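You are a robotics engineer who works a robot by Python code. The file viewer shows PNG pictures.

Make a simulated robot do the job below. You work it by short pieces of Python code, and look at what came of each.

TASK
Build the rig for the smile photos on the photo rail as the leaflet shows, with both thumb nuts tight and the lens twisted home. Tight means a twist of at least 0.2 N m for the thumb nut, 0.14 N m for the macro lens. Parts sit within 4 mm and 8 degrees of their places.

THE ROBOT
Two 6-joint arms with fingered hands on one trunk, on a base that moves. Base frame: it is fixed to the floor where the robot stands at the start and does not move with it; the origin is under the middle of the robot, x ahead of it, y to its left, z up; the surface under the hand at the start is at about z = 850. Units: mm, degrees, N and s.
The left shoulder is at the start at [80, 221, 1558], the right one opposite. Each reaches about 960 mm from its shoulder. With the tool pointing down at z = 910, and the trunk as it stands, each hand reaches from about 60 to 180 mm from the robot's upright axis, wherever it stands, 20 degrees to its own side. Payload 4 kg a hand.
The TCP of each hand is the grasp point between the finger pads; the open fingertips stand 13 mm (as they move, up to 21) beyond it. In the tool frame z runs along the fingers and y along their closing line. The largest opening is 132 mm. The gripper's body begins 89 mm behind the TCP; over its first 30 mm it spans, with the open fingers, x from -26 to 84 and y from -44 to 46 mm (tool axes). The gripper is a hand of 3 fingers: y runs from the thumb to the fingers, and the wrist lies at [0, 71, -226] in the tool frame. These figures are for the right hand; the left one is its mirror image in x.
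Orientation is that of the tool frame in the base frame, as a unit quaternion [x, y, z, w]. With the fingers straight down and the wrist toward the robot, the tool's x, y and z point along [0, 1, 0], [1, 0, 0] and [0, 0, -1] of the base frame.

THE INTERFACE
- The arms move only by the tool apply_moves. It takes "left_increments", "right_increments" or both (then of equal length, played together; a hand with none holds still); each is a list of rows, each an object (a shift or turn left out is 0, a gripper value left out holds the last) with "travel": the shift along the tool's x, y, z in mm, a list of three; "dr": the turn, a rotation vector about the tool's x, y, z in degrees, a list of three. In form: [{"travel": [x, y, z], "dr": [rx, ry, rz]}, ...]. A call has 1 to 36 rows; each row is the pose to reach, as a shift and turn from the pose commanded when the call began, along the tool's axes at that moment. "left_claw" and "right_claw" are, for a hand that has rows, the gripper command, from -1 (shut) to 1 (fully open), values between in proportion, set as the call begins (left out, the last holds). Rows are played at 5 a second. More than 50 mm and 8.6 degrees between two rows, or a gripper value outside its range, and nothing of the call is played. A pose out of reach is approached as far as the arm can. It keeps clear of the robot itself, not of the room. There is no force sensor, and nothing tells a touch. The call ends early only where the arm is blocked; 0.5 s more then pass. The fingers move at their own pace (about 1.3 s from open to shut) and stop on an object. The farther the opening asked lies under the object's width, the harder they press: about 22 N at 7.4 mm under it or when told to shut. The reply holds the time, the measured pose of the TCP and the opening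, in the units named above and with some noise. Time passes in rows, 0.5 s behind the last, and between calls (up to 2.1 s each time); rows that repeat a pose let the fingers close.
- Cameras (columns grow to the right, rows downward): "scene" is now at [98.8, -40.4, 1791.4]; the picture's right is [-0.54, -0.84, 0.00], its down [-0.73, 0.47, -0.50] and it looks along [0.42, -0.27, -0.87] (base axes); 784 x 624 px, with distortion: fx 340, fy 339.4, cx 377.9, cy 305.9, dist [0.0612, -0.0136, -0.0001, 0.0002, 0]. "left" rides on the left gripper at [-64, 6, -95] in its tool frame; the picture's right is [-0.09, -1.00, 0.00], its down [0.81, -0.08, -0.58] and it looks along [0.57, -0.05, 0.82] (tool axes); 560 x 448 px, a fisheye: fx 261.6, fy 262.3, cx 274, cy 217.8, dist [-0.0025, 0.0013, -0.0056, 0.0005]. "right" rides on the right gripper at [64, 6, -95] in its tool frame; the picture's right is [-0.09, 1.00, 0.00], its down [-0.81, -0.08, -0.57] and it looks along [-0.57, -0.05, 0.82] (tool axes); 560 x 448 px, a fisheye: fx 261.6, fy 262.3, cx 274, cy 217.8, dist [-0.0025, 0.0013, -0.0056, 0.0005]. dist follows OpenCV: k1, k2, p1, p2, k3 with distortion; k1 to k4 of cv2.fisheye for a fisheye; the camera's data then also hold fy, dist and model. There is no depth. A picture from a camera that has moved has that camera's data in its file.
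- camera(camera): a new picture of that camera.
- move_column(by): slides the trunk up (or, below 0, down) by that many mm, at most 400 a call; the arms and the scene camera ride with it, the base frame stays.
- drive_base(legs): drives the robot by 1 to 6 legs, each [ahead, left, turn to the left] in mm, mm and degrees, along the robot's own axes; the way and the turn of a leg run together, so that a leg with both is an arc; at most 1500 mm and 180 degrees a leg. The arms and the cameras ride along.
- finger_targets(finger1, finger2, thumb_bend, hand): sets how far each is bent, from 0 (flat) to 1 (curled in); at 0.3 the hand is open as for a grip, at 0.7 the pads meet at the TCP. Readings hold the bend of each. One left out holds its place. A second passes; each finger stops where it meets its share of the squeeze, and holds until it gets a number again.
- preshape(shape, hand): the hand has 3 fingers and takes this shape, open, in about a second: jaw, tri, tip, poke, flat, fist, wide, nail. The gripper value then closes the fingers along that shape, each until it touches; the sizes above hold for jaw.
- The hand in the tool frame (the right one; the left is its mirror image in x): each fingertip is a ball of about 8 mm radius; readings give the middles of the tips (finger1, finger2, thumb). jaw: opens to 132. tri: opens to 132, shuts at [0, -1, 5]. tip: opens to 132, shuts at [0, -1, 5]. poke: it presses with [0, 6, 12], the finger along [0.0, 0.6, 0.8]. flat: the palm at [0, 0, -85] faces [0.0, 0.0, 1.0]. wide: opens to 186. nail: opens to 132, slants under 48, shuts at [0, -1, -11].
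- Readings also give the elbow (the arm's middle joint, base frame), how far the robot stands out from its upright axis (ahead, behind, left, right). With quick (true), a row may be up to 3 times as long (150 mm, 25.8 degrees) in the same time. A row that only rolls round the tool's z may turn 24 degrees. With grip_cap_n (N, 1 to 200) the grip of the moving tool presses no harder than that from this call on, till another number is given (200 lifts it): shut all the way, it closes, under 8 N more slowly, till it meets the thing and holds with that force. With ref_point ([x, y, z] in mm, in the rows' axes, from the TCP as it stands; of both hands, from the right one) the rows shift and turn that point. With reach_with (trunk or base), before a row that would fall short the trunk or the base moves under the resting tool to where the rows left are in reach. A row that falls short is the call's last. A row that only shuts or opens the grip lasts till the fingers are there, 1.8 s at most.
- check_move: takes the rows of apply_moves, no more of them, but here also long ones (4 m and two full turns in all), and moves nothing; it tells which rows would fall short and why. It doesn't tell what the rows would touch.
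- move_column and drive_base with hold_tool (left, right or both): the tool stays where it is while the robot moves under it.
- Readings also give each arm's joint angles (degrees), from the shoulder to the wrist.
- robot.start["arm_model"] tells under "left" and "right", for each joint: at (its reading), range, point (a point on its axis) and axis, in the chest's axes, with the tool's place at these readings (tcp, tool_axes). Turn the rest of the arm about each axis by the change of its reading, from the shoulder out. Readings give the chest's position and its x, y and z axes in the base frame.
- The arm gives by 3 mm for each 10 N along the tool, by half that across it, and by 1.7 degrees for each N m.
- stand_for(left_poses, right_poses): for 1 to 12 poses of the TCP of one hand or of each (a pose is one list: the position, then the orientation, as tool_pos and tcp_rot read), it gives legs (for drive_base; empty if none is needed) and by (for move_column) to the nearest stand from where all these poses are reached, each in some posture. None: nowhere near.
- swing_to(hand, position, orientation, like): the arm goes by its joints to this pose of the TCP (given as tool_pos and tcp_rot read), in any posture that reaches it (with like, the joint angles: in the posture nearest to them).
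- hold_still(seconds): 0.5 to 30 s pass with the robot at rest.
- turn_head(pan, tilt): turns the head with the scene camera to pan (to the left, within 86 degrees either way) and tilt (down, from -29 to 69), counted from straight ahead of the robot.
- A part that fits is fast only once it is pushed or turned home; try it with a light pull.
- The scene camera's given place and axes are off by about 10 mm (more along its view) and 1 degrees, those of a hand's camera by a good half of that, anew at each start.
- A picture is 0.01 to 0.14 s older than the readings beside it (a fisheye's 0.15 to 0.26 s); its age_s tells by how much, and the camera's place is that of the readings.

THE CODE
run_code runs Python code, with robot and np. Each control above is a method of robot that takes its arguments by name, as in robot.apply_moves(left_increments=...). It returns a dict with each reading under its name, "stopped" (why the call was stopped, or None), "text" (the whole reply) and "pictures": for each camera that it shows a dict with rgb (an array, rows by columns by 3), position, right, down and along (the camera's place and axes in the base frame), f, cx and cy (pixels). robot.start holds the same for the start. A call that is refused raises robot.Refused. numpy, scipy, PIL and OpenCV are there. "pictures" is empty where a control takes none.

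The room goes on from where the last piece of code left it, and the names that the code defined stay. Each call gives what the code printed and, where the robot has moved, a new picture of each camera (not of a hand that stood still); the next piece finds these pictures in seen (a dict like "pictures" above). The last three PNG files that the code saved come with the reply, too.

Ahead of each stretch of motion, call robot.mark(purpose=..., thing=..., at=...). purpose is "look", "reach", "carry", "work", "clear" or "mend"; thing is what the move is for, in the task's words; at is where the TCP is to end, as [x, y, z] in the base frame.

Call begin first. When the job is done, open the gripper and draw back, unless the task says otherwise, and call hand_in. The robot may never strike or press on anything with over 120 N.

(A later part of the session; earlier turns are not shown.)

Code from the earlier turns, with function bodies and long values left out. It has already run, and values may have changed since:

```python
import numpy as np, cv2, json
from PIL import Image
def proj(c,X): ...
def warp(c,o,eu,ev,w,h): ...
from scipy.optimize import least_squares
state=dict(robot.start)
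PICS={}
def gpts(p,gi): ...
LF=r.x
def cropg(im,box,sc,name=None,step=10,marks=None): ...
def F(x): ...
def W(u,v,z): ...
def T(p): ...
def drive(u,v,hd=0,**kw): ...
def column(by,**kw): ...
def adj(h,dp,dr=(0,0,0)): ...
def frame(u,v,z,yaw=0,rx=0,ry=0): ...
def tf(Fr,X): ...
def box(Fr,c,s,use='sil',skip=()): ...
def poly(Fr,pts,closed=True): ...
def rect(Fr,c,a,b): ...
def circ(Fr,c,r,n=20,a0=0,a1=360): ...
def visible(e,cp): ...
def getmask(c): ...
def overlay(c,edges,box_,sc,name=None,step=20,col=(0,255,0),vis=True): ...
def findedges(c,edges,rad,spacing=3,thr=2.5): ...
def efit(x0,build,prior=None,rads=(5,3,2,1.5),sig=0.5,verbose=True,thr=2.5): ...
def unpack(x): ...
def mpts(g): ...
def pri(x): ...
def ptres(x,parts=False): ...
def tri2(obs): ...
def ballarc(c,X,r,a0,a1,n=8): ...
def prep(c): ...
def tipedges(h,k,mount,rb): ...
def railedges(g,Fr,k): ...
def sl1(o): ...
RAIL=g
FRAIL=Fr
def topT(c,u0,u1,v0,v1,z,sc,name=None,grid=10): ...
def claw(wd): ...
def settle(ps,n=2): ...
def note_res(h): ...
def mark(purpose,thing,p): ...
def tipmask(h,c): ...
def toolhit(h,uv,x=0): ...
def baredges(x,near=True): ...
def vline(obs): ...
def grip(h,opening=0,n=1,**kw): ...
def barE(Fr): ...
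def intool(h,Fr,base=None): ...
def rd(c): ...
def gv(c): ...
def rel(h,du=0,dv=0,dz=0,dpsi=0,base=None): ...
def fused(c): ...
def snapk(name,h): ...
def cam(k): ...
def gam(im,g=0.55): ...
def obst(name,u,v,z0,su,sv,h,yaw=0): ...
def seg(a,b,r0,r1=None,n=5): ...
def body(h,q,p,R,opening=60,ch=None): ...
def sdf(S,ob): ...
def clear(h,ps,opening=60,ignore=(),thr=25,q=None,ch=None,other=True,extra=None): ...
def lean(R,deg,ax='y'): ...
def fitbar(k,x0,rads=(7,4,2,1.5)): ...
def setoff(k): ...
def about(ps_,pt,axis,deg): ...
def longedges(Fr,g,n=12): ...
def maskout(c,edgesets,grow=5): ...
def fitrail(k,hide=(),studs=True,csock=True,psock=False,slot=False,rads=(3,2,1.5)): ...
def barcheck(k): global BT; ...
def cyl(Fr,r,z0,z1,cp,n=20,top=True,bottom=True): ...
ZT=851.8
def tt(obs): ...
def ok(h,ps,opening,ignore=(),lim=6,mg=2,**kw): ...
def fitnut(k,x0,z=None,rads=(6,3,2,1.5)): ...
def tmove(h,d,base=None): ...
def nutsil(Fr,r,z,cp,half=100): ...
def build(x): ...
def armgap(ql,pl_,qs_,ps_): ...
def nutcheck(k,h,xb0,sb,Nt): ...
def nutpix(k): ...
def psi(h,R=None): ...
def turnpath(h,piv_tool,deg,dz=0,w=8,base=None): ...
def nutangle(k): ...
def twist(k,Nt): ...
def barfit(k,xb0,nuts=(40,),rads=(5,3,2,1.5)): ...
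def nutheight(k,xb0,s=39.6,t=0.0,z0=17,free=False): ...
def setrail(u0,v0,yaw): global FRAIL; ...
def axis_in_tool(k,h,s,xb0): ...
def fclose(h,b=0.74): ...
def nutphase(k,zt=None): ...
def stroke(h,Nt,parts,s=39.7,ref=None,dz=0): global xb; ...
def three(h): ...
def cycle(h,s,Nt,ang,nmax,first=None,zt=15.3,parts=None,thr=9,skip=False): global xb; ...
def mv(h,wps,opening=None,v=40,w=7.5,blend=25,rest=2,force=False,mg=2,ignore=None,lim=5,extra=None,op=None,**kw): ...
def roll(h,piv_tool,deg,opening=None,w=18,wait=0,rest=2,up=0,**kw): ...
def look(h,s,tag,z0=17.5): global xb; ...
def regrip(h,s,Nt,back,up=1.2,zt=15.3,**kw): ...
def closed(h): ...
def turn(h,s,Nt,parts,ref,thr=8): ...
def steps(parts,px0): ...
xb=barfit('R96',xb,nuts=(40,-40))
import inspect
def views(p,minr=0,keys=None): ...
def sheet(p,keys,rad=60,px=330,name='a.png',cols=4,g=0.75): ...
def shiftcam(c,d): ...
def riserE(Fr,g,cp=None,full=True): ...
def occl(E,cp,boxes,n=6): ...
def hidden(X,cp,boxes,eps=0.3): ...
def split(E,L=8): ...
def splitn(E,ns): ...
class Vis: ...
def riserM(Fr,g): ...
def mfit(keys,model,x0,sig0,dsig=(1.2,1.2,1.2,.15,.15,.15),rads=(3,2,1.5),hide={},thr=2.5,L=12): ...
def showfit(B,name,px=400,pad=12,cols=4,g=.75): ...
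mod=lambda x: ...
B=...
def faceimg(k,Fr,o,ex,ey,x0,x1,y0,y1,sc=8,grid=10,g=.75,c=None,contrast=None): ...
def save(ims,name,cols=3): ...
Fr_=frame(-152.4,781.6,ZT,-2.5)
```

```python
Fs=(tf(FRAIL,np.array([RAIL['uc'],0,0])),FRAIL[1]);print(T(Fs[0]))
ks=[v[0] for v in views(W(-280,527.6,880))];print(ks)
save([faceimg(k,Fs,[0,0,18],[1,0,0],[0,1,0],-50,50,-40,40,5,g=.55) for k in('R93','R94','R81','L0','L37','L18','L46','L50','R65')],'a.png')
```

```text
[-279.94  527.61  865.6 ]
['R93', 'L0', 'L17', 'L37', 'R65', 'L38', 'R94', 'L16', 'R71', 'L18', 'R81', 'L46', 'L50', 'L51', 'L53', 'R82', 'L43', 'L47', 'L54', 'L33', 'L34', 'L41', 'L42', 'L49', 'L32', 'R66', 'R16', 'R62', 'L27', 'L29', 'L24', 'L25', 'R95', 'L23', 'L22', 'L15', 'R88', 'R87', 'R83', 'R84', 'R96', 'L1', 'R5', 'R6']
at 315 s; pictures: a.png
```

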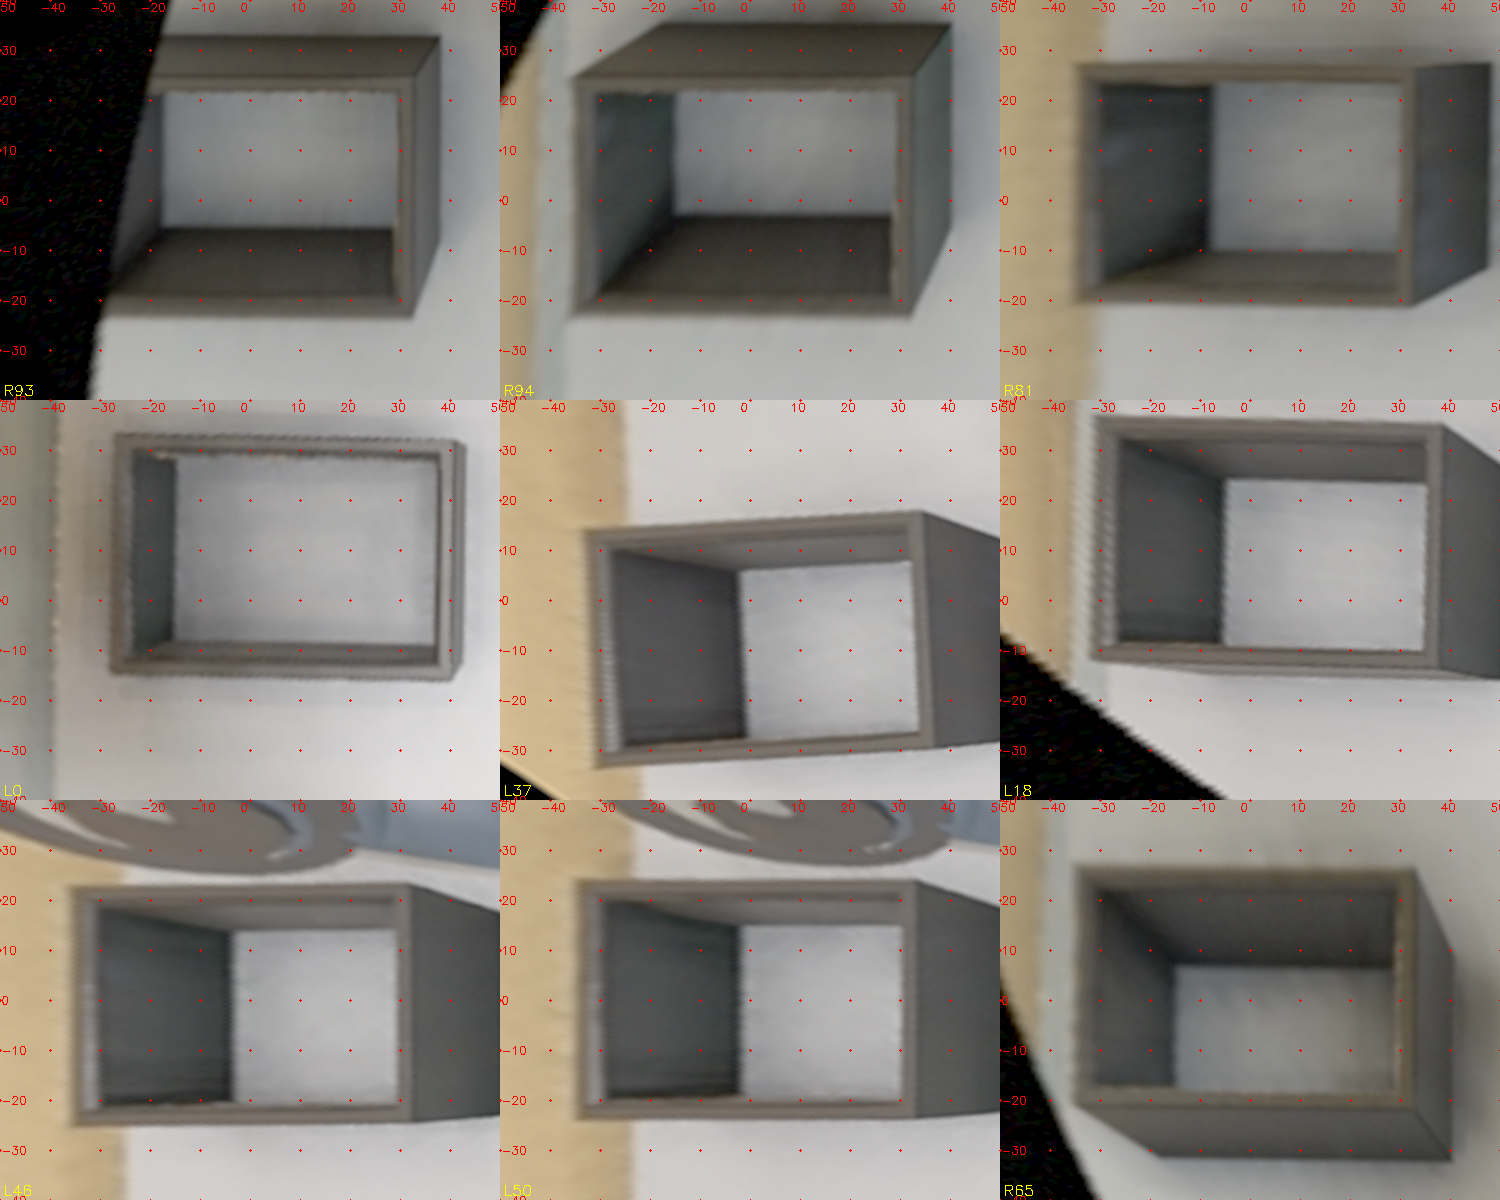

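```python
cropg(gam(PICS['L20']['rgb'],0.9) if False else PICS['L20']['rgb'],(300,0,560,200),5,'a.png',step=20)
cropg(PICS['L19']['rgb'],(290,0,530,160),6,'b.png',step=20)
cropg((255*(PICS['L46']['rgb']/255.)**.6).astype(np.uint8),(425,185,535,295),9,'c.png',step=20);
```

```text
at 315 s; pictures: a.png, b.png, c.png
```

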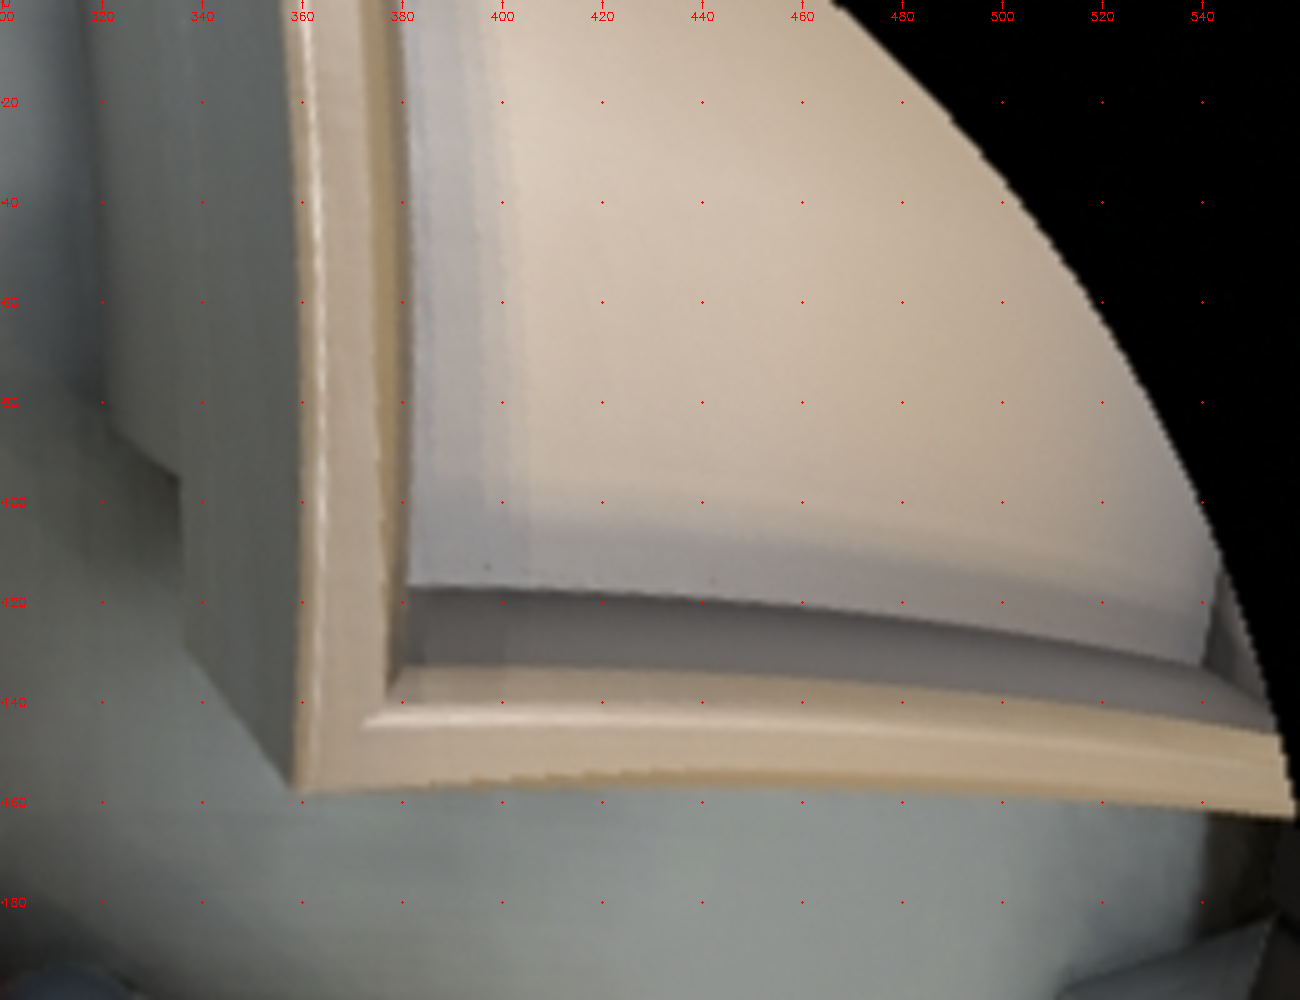

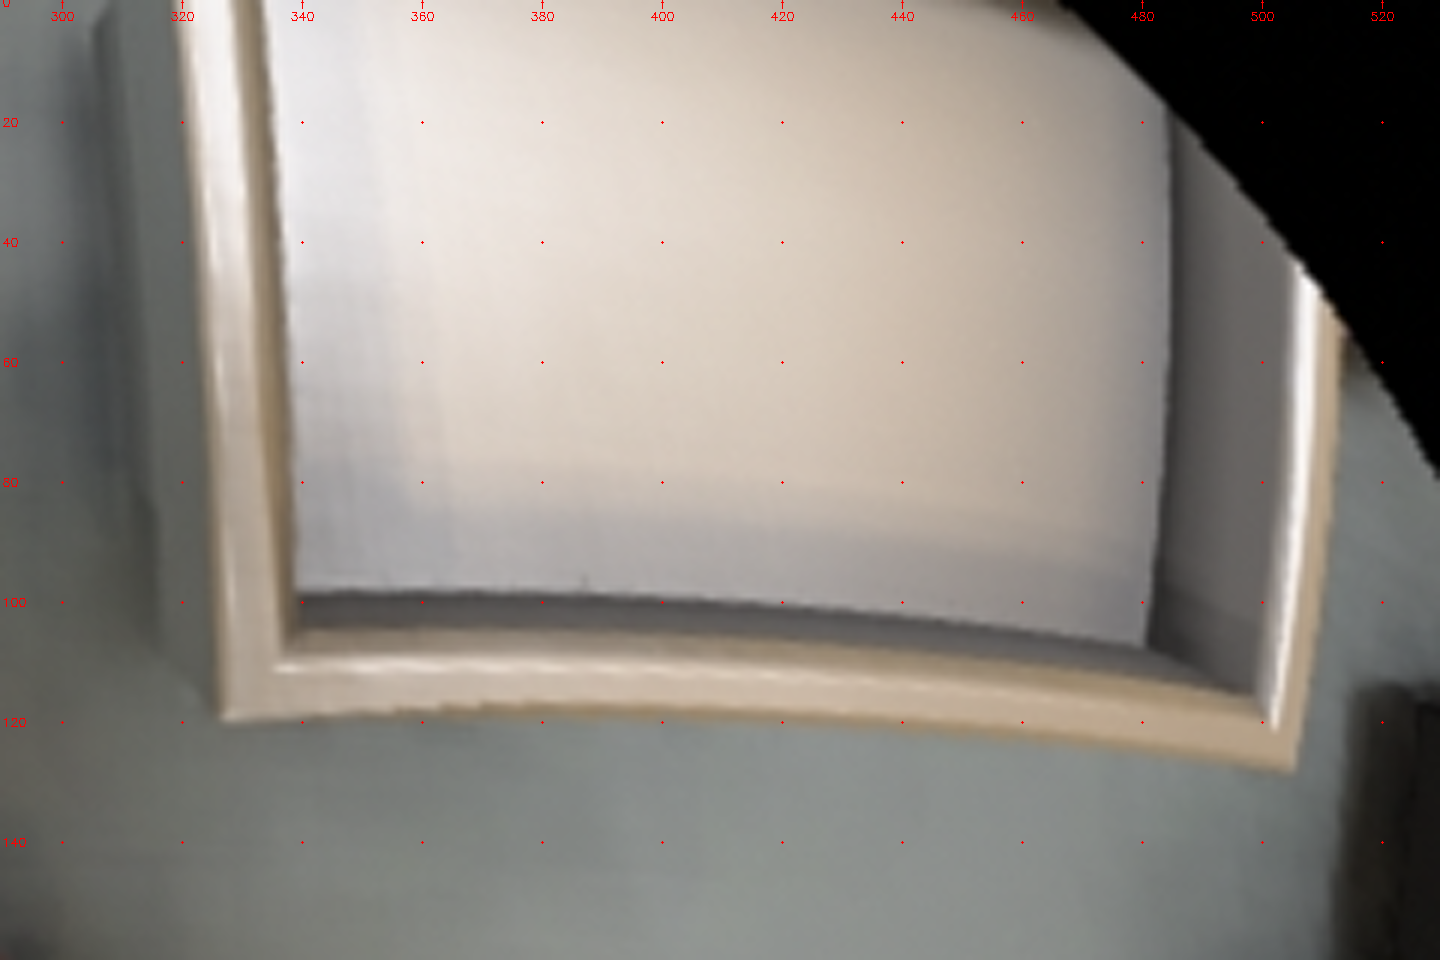

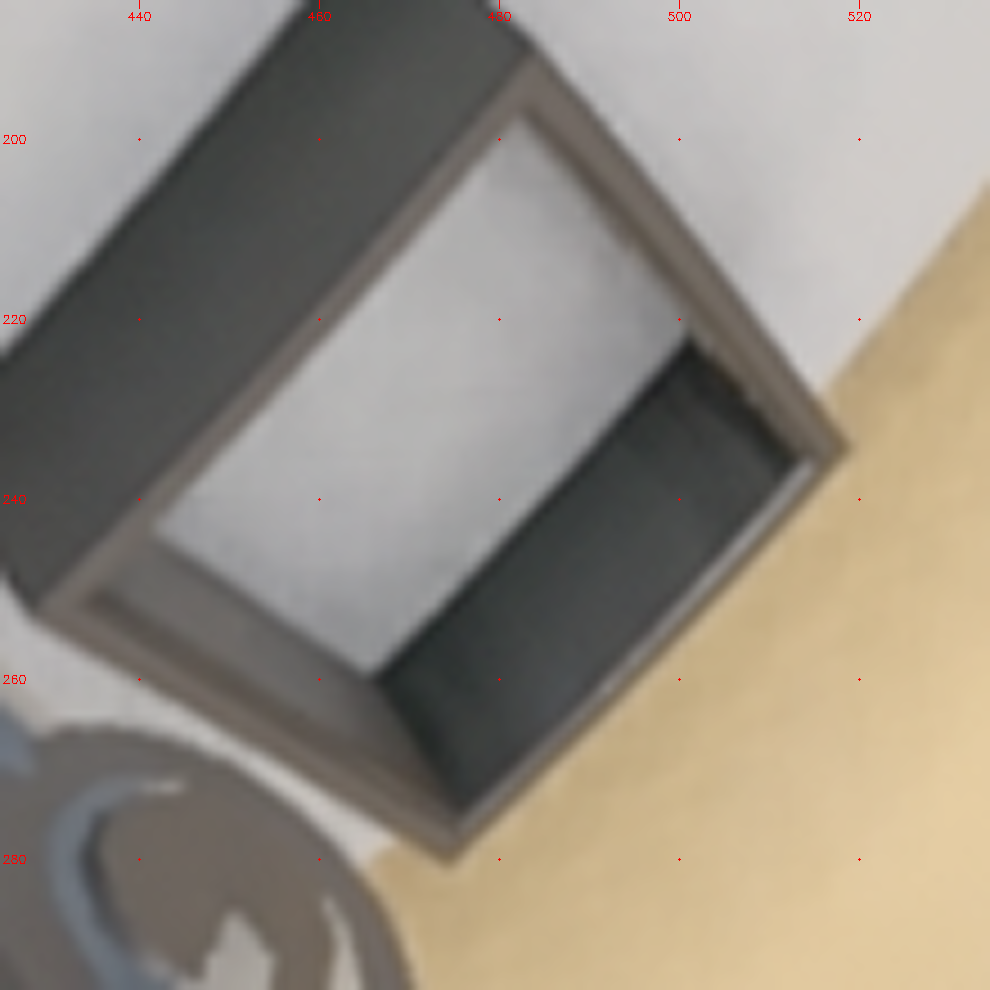

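```python
RAIL['uc']=-209.2;RAIL['a']=67.6;RAIL['b']=47.6
vs=views(W(595,545,900));print([(v[0],v[1],tuple(int(a) for a in v[3])) for v in vs])
ks=[v[0] for v in vs][:7]
sheet(W(595,545,905),ks+['R3','R2','R4','S10','S0'],90,380,'a.png',g=.6)
print(state['right_joint_angles'] if 'right_joint_angles' in state else [k for k in state])
for j in robot.start['arm_model']['right']['joints'] if 'joints' in robot.start['arm_model']['right'] else [robot.start['arm_model']['right']]:print(j)
```

```text
[('R3', 153, (542, 543, 1044)), ('R0', 664, (-49, 624, 1043))]
['stopped', 'text', 'time_s', 'left_tool_pos', 'left_tcp_rot', 'left_gripper_width', 'left_shape', 'left_bend', 'left_fingertips', 'left_joint angles', 'left_elbow', 'right_tool_pos', 'right_tcp_rot', 'right_gripper_width', 'right_shape', 'right_bend', 'right_fingertips', 'right_joint angles', 'right_elbow', 'trunk travel left (down, up)', 'robot x, y, heading', 'stands out', 'chest position', 'chest axes', 'head pan, tilt', 'pictures', 'arm_model', "right joints allow a turn about the tool's z of", "left joints allow a turn about the tool's z of"]
{'at': [0.0, 38.77, 0.0, 37.28, 0.0, -115.93, 0.0], 'range': [[-107.0, 107.0], [-66.0, 124.0], [0.0, 0.0], [2.0, 147.0], [-164.0, 164.0], [-115.0, 115.0], [-172.0, 172.0]], 'point': [[74.1, -220.2, 104.1], [74.5, -220.2, 0.5], [145.3, -220.3, -87.0], [339.9, -220.3, -267.2], [437.2, -220.4, -330.0], [663.1, -220.4, -385.2], [618.4, -220.4, -439.1]], 'axis': [[0.0035, -0.0004, -1.0], [0.0, -1.0, 0.0004], [0.0, 0.0, 0.0], [0.0, -1.0, 0.0004], [0.9714, -0.0001, -0.2375], [0.0, -1.0, 0.0004], [-0.6383, -0.0003, -0.7698]], 'slides': [False, False, False, False, False, False, False], 'tcp': [593.7, -220.5, -611.3], 'tool_axes': [[0.0, 1.0, -0.0004], [1.0, 0.0, 0.0059], [0.0059, -0.0004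, -1.0]]}
at 315 s; pictures: a.png
```

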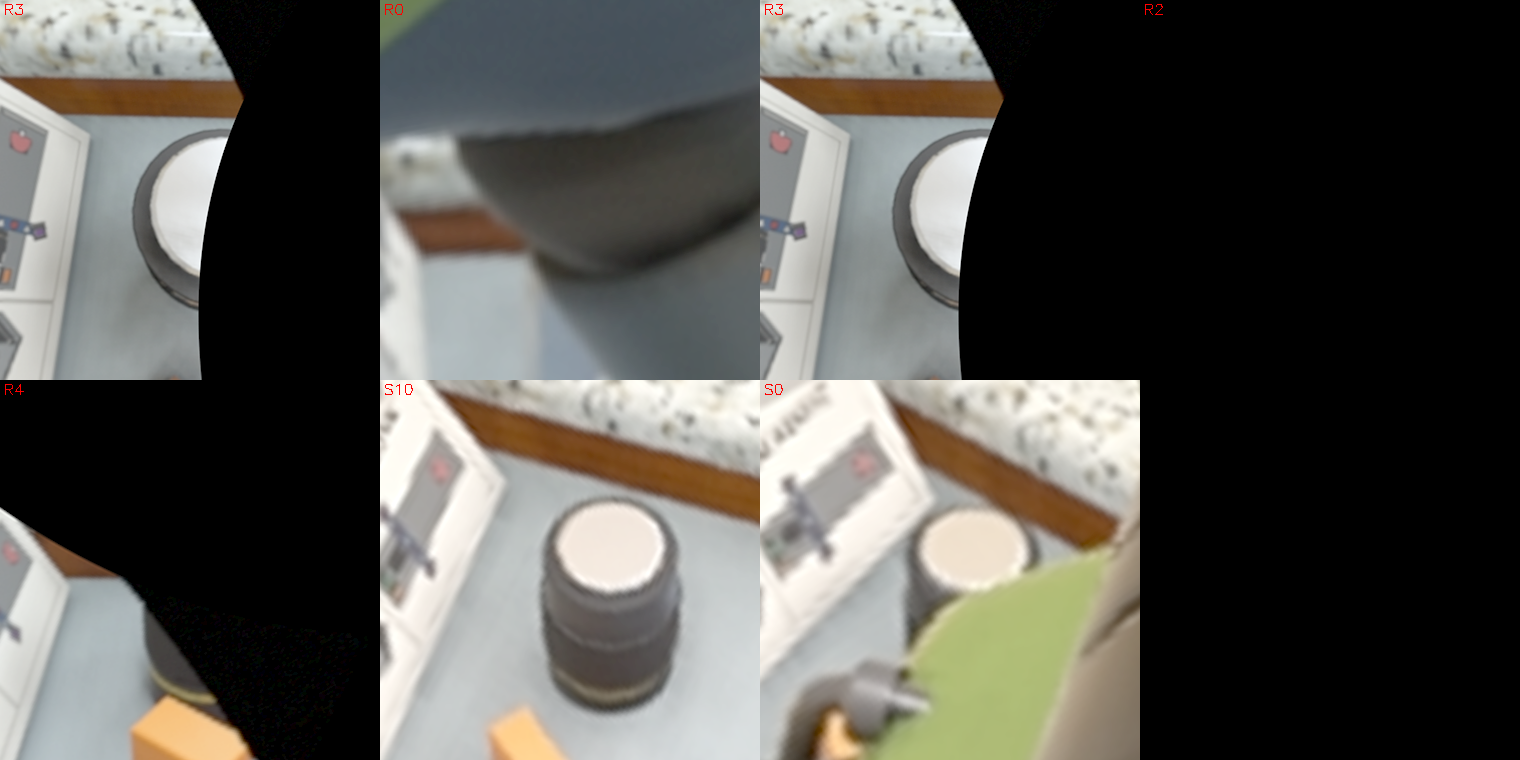

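```python
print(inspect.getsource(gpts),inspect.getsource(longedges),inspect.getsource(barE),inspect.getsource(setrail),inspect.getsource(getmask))
c=PICS['S10']
def railE(Fr,g=RAIL):
    return rect(Fr,[0,0,0],g['L'],g['Wd'])+rect(Fr,[g['uc'],0,18],67.6,47.6)+rect(Fr,[g['us'],0,g['h3']],g['w'],g['l'])
Fris=frame(-152.4,781.6,ZT,-2.5)
G=gpts(LF,[(i,j) for i in range(5) for j in range(4)])[0].reshape(5,4,3)
Eleaf=[(G[i,0],G[i,3],None,None,'all') for i in range(5)]+[(G[0,j],G[4,j],None,None,'all') for j in range(4)]
E=railE(FRAIL)+rect(Fris,[0,0,63],68,48)+Eleaf
overlay(c,E,(200,270,660,540),3.4,'a.png');
```

```text
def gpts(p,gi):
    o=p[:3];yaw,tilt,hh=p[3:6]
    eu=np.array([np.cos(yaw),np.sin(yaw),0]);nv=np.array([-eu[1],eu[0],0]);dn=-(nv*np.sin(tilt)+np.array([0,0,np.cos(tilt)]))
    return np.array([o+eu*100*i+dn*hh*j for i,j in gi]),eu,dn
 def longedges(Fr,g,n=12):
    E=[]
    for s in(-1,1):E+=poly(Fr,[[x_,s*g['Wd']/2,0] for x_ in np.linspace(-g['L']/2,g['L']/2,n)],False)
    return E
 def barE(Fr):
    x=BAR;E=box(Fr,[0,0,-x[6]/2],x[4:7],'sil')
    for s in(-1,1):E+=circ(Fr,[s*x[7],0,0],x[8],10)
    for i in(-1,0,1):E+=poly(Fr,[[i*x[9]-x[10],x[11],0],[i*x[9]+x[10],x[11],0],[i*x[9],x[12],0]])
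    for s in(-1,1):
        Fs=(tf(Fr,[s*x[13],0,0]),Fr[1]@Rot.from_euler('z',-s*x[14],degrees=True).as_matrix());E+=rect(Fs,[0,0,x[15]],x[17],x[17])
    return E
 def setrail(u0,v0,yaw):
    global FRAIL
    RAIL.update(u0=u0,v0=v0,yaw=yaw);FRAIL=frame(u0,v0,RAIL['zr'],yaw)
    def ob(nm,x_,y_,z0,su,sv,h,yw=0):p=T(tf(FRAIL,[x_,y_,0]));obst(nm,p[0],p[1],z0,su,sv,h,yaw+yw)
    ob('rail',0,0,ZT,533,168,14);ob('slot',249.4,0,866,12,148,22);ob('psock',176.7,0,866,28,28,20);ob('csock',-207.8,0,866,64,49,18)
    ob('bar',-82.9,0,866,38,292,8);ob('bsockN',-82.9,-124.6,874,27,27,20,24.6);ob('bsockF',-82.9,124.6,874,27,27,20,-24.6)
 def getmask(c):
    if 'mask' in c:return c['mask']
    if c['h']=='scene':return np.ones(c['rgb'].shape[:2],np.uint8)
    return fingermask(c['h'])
at 315 s; pictures: a.png
```

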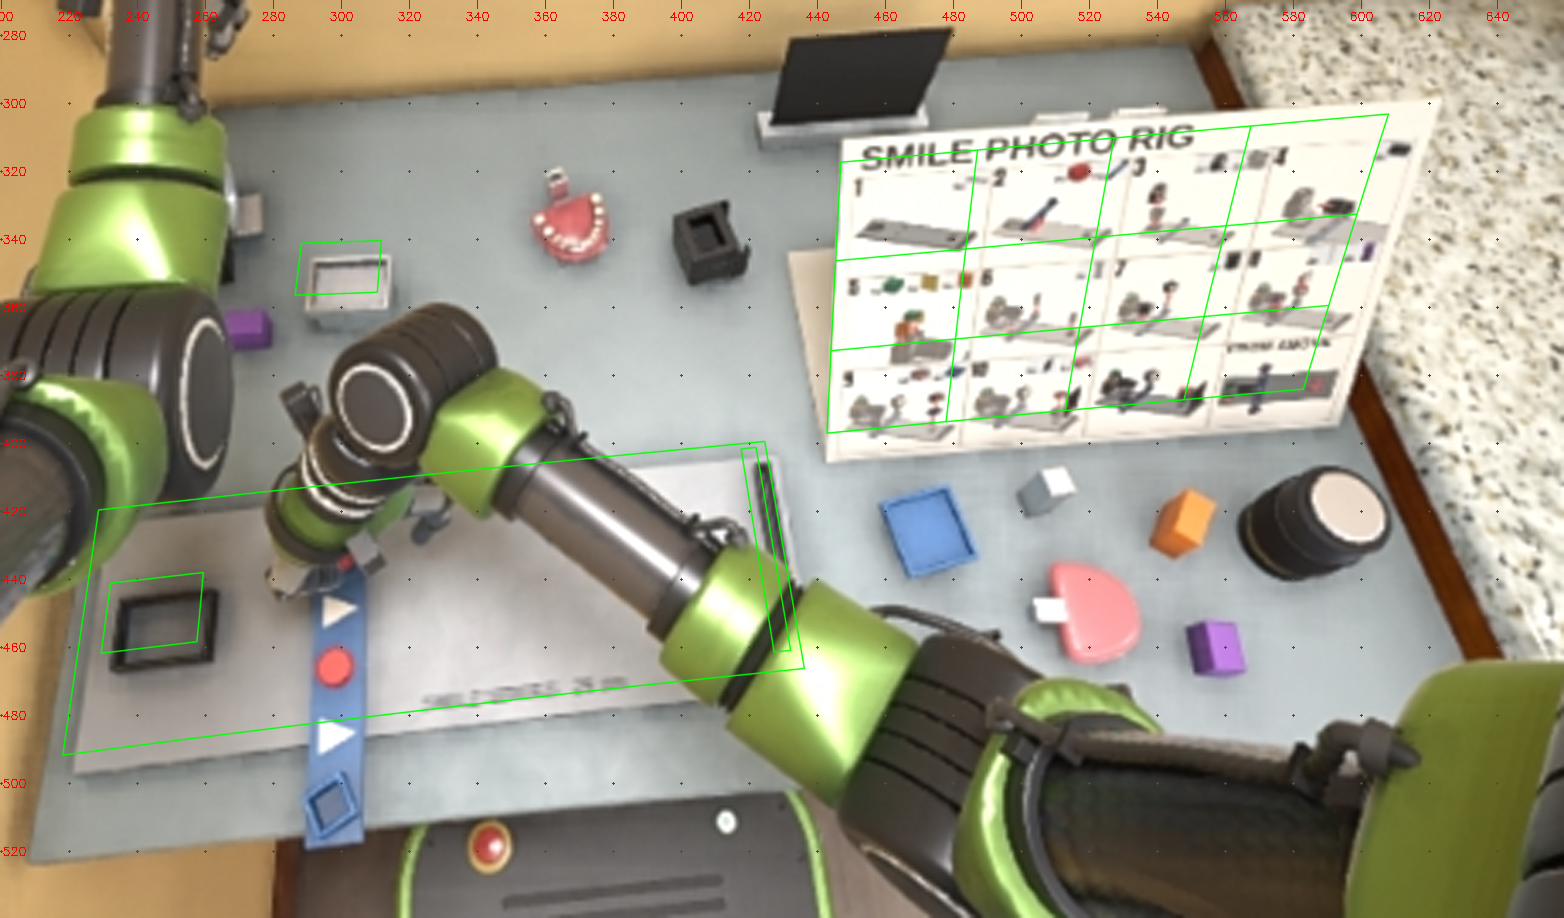

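```python
def scam(c,d):
    M_=np.stack([c['right'],c['down'],c['along']],1);return shiftcam(c,np.r_[M_@d[:3],M_@d[3:6]])
def px(x,y):return np.array([200+(x+.5)/3.4-.5,270+(y+.5)/3.4-.5])
g=RAIL
PTS=[(tf(FRAIL,[-g['L']/2,-g['Wd']/2,0]),px(75,771)),(tf(FRAIL,[g['L']/2,g['Wd']/2,0]),px(777,456)),(tf(FRAIL,[g['uc']+33.8,23.8,18]),px(217,589)),(tf(FRAIL,[g['uc']-33.8,-23.8,18]),px(110,671)),
(tf(Fris,[34,24,63]),px(392,255)),(tf(Fris,[-34,-24,63]),px(305,312)),(tf(FRAIL,[-82.9,-40,24]),px(334,666)),(G[0,0],px(847,177)),(G[0,3],px(834,451)),(G[4,3],px(1335,416)),(G[4,0],px(1425,134))]
P3=np.array([p for p,_ in PTS]);P2=np.array([p for _,p in PTS])
r=least_squares(lambda d:np.r_[(proj(scam(c,d),P3)-P2).ravel()/.7,d/[10,10,15,2,2,2]],np.zeros(6),loss='soft_l1');print(r.x,(proj(scam(c,r.x),P3)-P2).round(1))
SC=r.x.copy()
c['mask']=np.ones(c['rgb'].shape[:2],np.uint8)
for poly_ in([(0,0),(280,0),(260,480),(0,650)],[(255,380),(430,290),(960,600),(1568,650),(1568,918),(950,918),(640,680),(500,540),(350,590),(265,610)]):cv2.fillPoly(c['mask'],[np.array([px(*p) for p in poly_]).astype(np.int32)],0)
E=railE(FRAIL)+rect(Fris,[0,0,63],68,48)+Eleaf[1:4]+Eleaf[6:8]+barE(frame(*xb[:4]))
x0=SC.copy();SC,sd=efit(x0,lambda d:[(scam(c,d),E)],lambda d:(d-x0)/[4,4,4,.3,.3,.3],rads=(1.5,1,1));print(SC,sd)
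overlay(scam(c,SC),E,(200,270,660,540),3.4,'a.png');
_cam0=cam
def cam(k):
    c=PICS[k]
    if c['h']=='scene':return scam(c,SC)
    return _cam0(k)
c=cam('S10');save([faceimg('S10',frame(0,0,0),[0,0,z_],[1,0,0],[0,1,0],540,680,470,620,5,g=.55) for z_ in (ZT,ZT+100)],'b.png')
```

```text
[ 19.19 -15.66   8.55  -0.17  -1.71   0.04] [[-0.4 -0.2]
 [ 0.2  1.4]
 [-1.1 -0.1]
 [ 0.5 -0.6]
 [ 0.2  0.1]
 [ 0.4 -0.5]
 [-1.   0.7]
 [ 1.4  1.1]
 [ 2.1  0.5]
 [-0.1 -1.4]
 [-1.  -0.8]]
n,med px [(263, 0.3)]
[ 11.79 -16.56   9.92  -0.29  -1.35  -0.15] [1.66 2.2  0.77 0.14 0.09 0.04]
at 315 s; pictures: a.png, b.png
```

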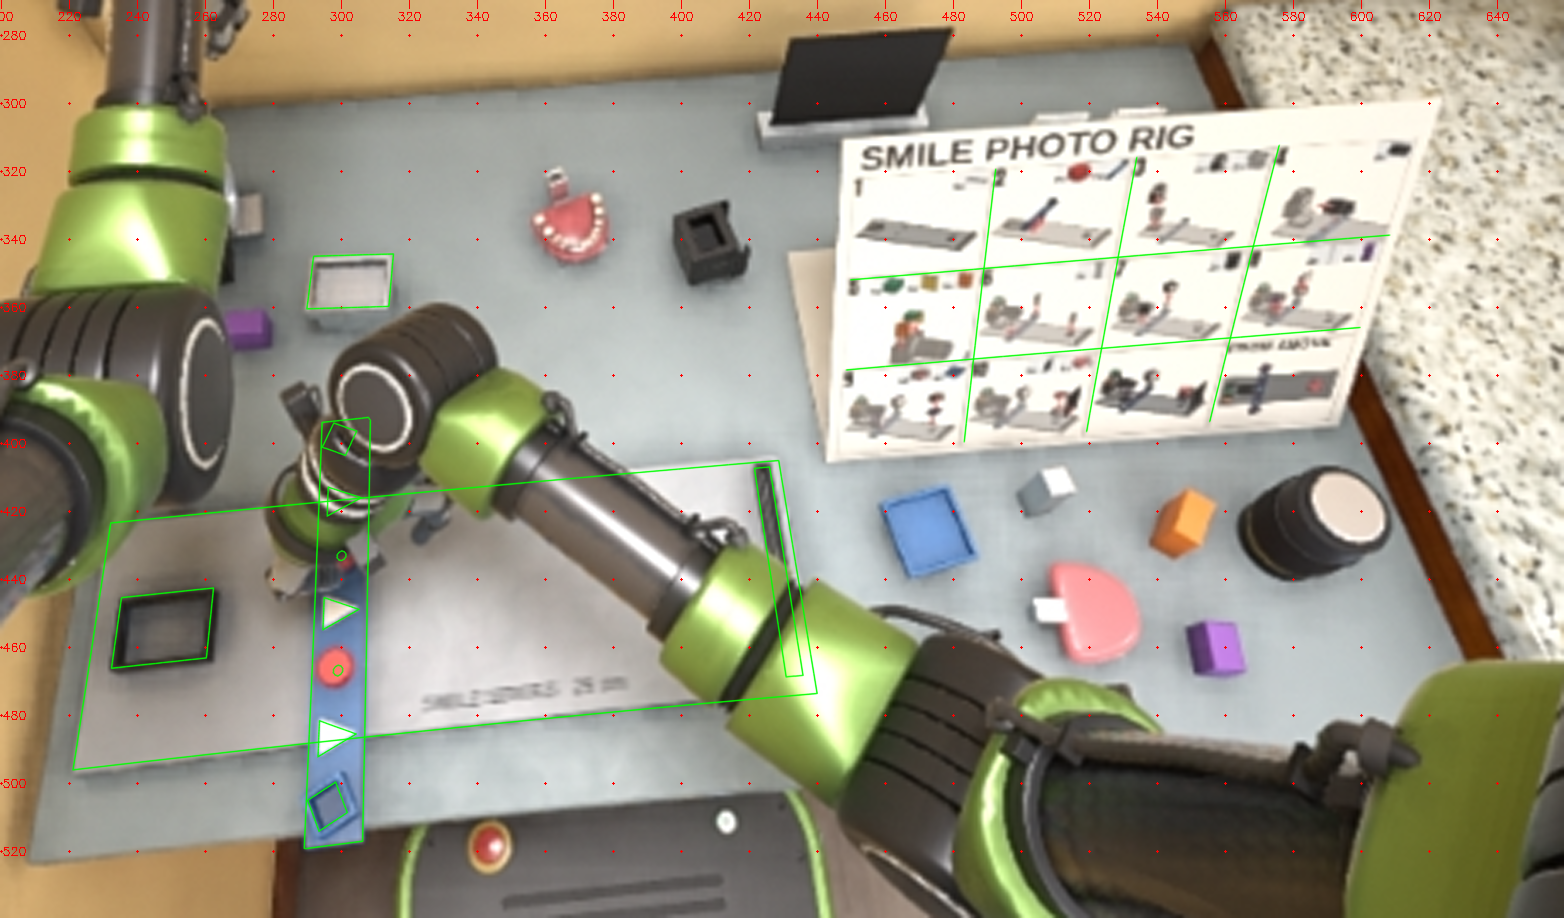

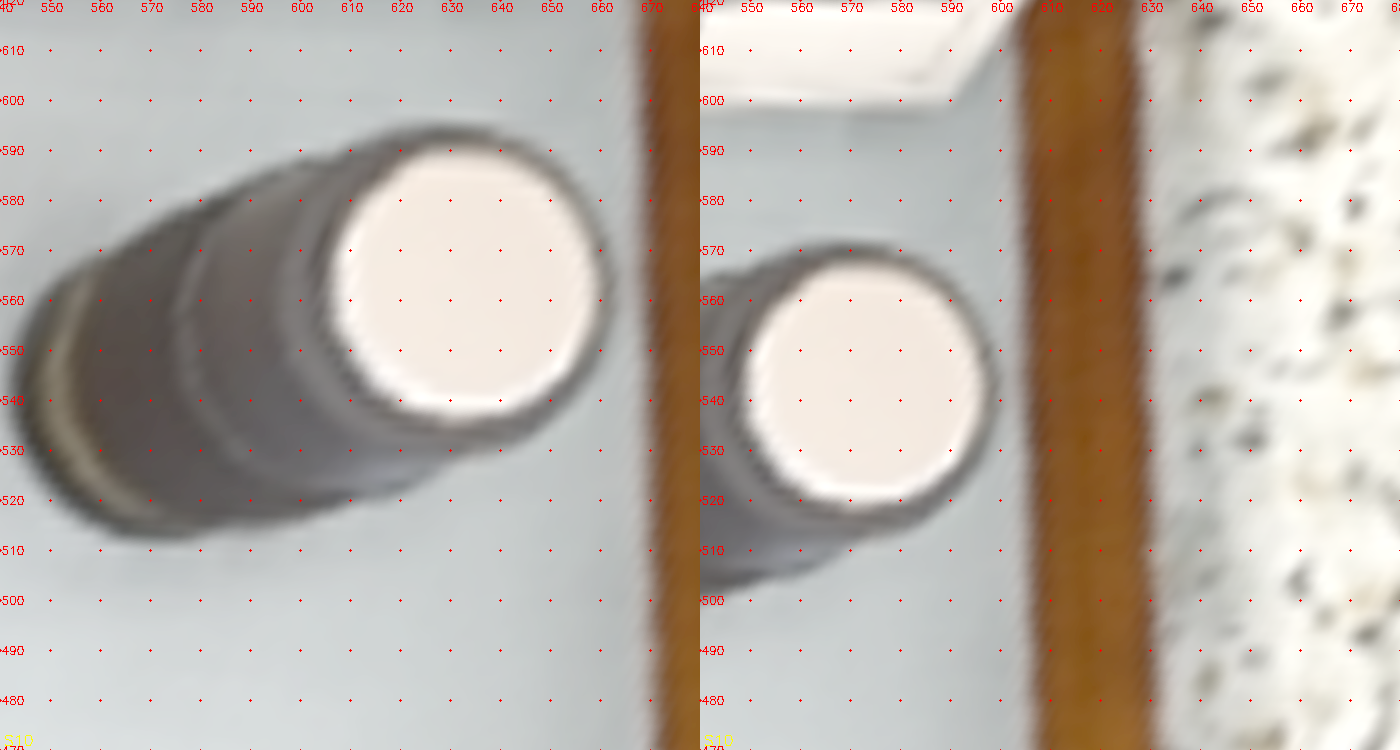

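```python
def mod(x):
    Fr=frame(x[0],x[1],ZT);return circ(Fr,[0,0,x[2]],x[3],24),[]
save([faceimg(k,frame(0,0,0),[0,0,z_],[1,0,0],[0,1,0],520,640,490,600,4,g=.55) for z_ in (ZT+95,ZT+100,ZT+105) for k in ('R3','S10','S0')],'b.png')
save([PICS[k]['rgb'] for k in('S0','S1','S2','S3','S5','S6')],'a.png',2)
```

```text
at 315 s; pictures: b.png, a.png
```

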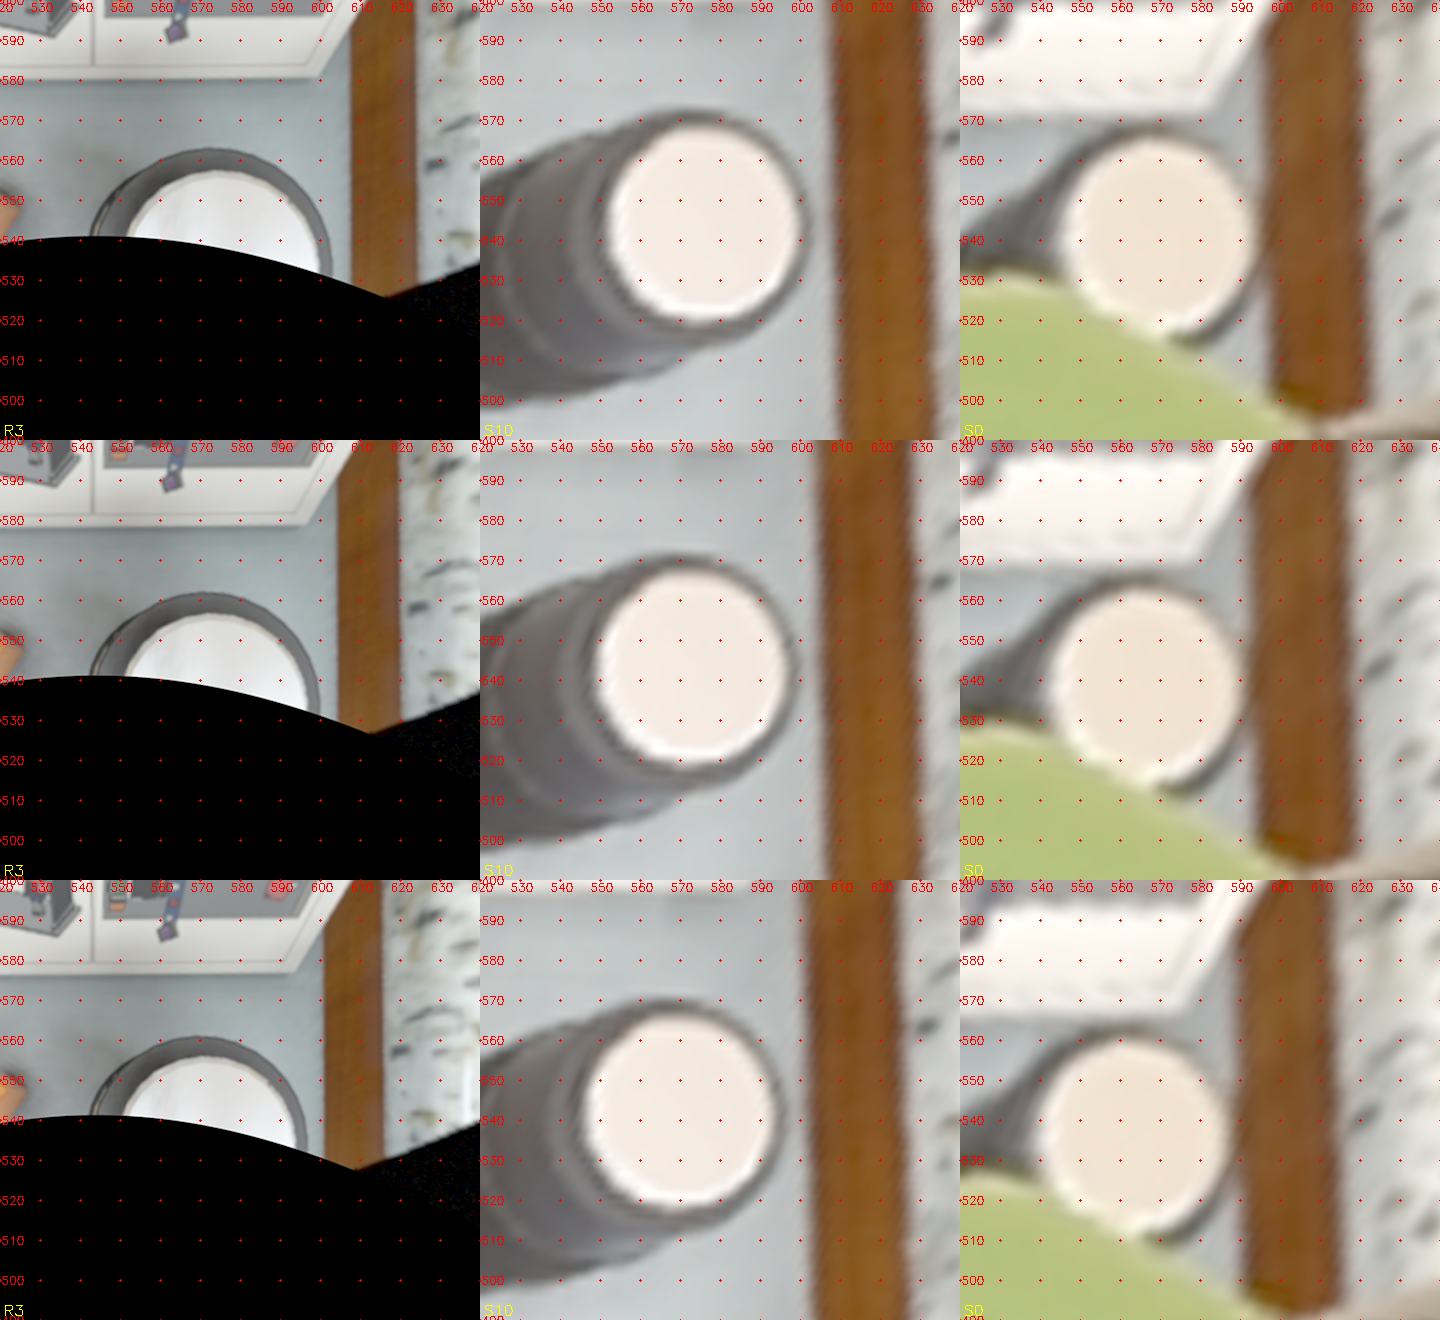

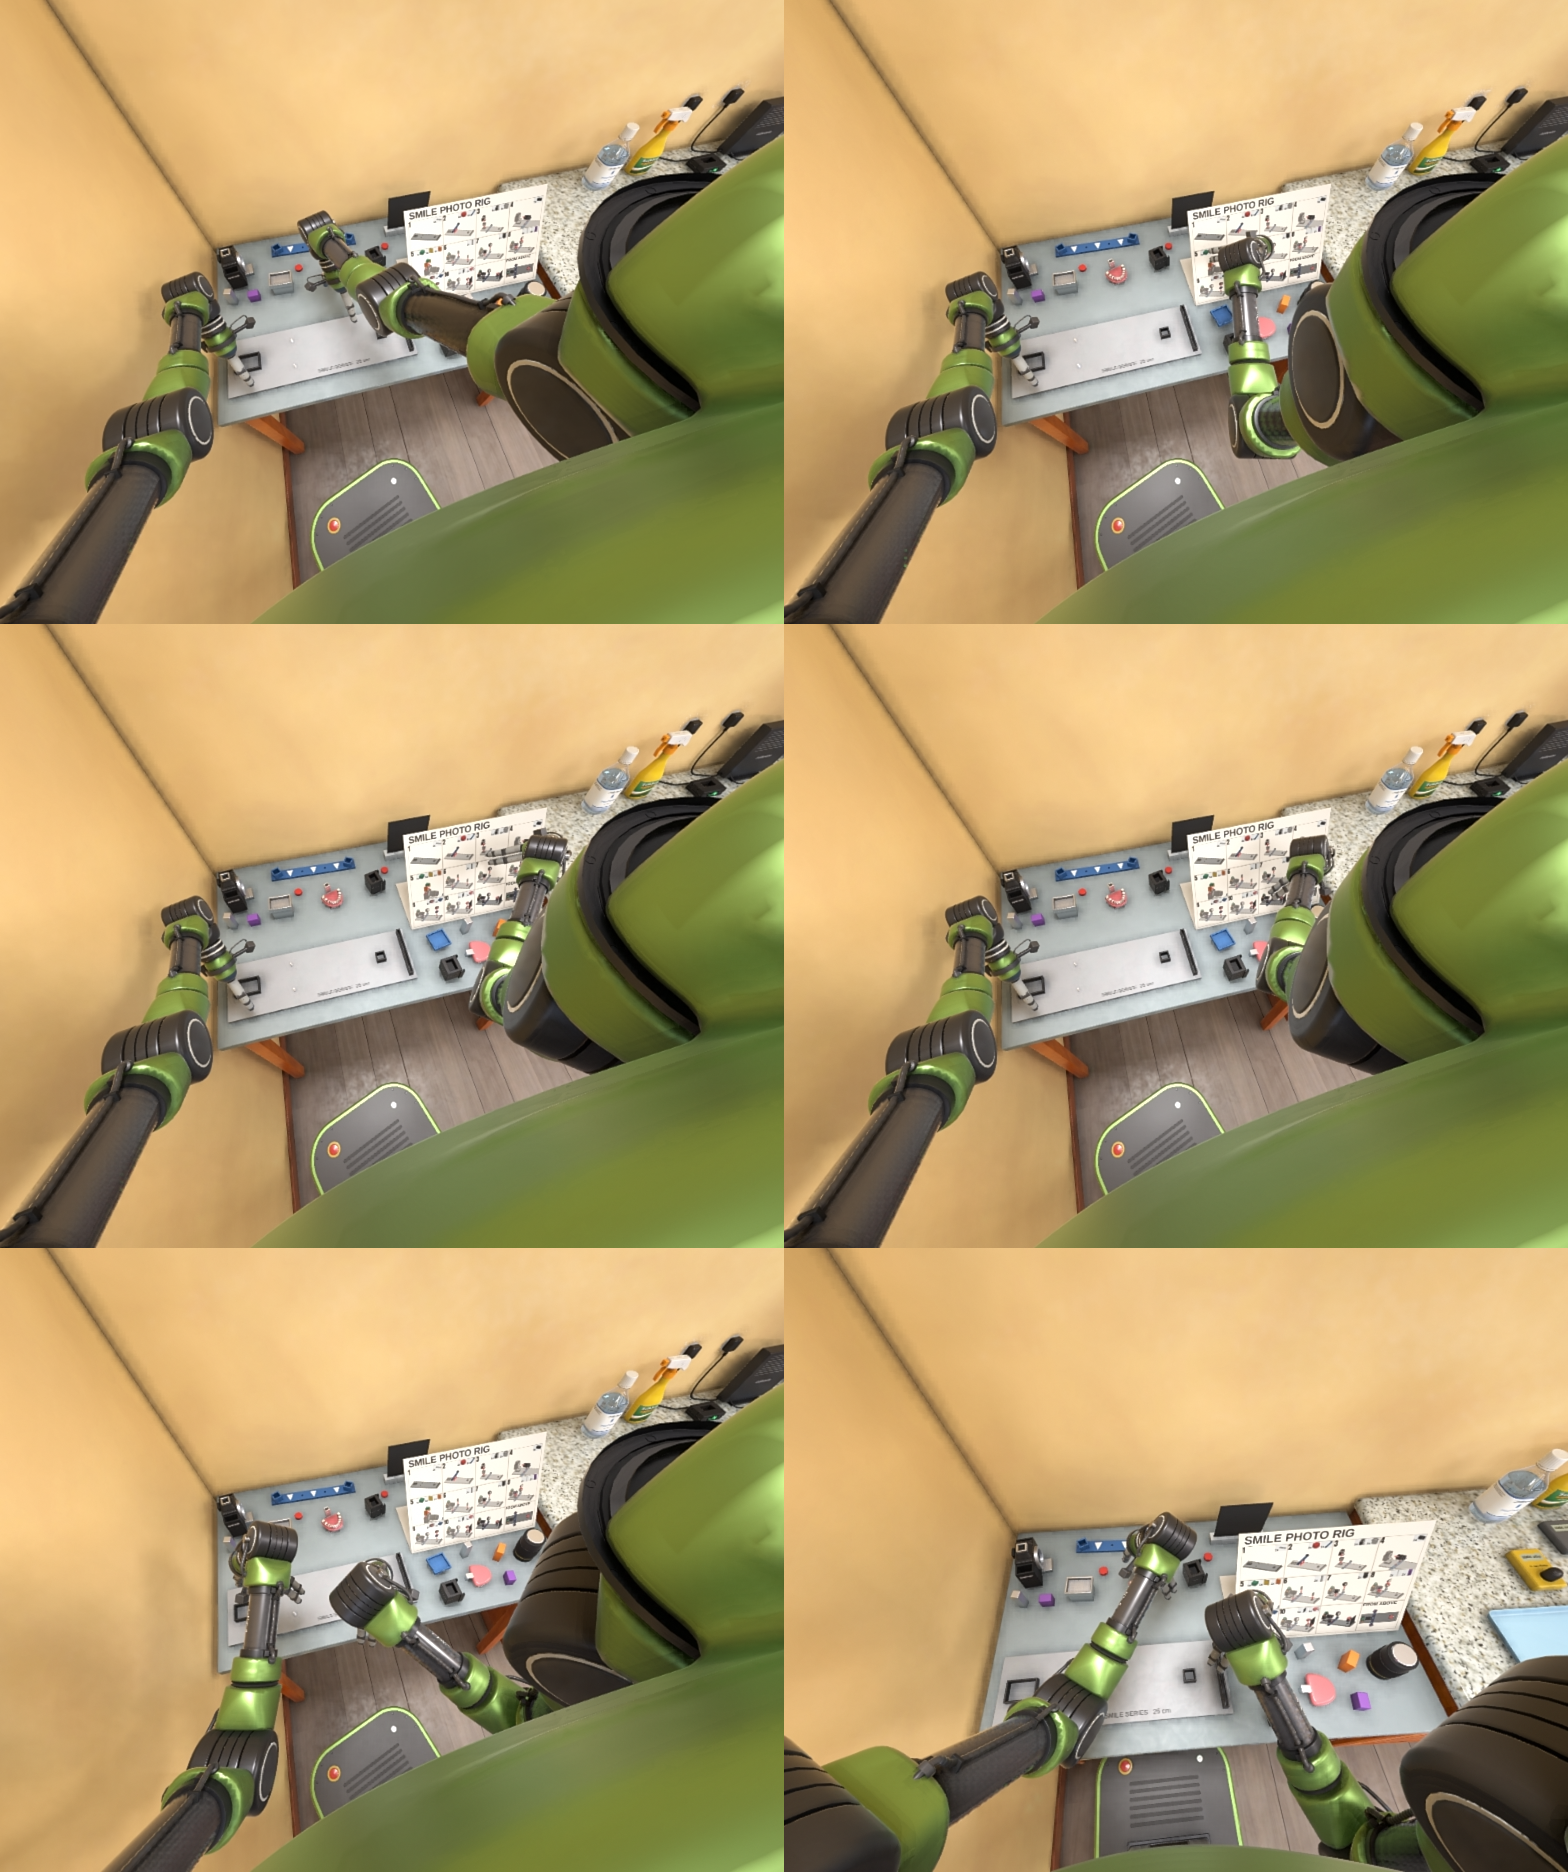

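```python
G_=lambda k:(255*(PICS[k]['rgb']/255.)**.6).astype(np.uint8)
cropg(G_('L21'),(425,75,560,260),7,'a.png')
cropg(G_('L57'),(245,0,365,125),9,'b.png')
save([cropg(G_('L35'),(430,310,545,425),6),cropg(G_('R9'),(460,260,550,350),7.5)],'c.png')
```

```text
at 315 s; pictures: a.png, b.png, c.png
```

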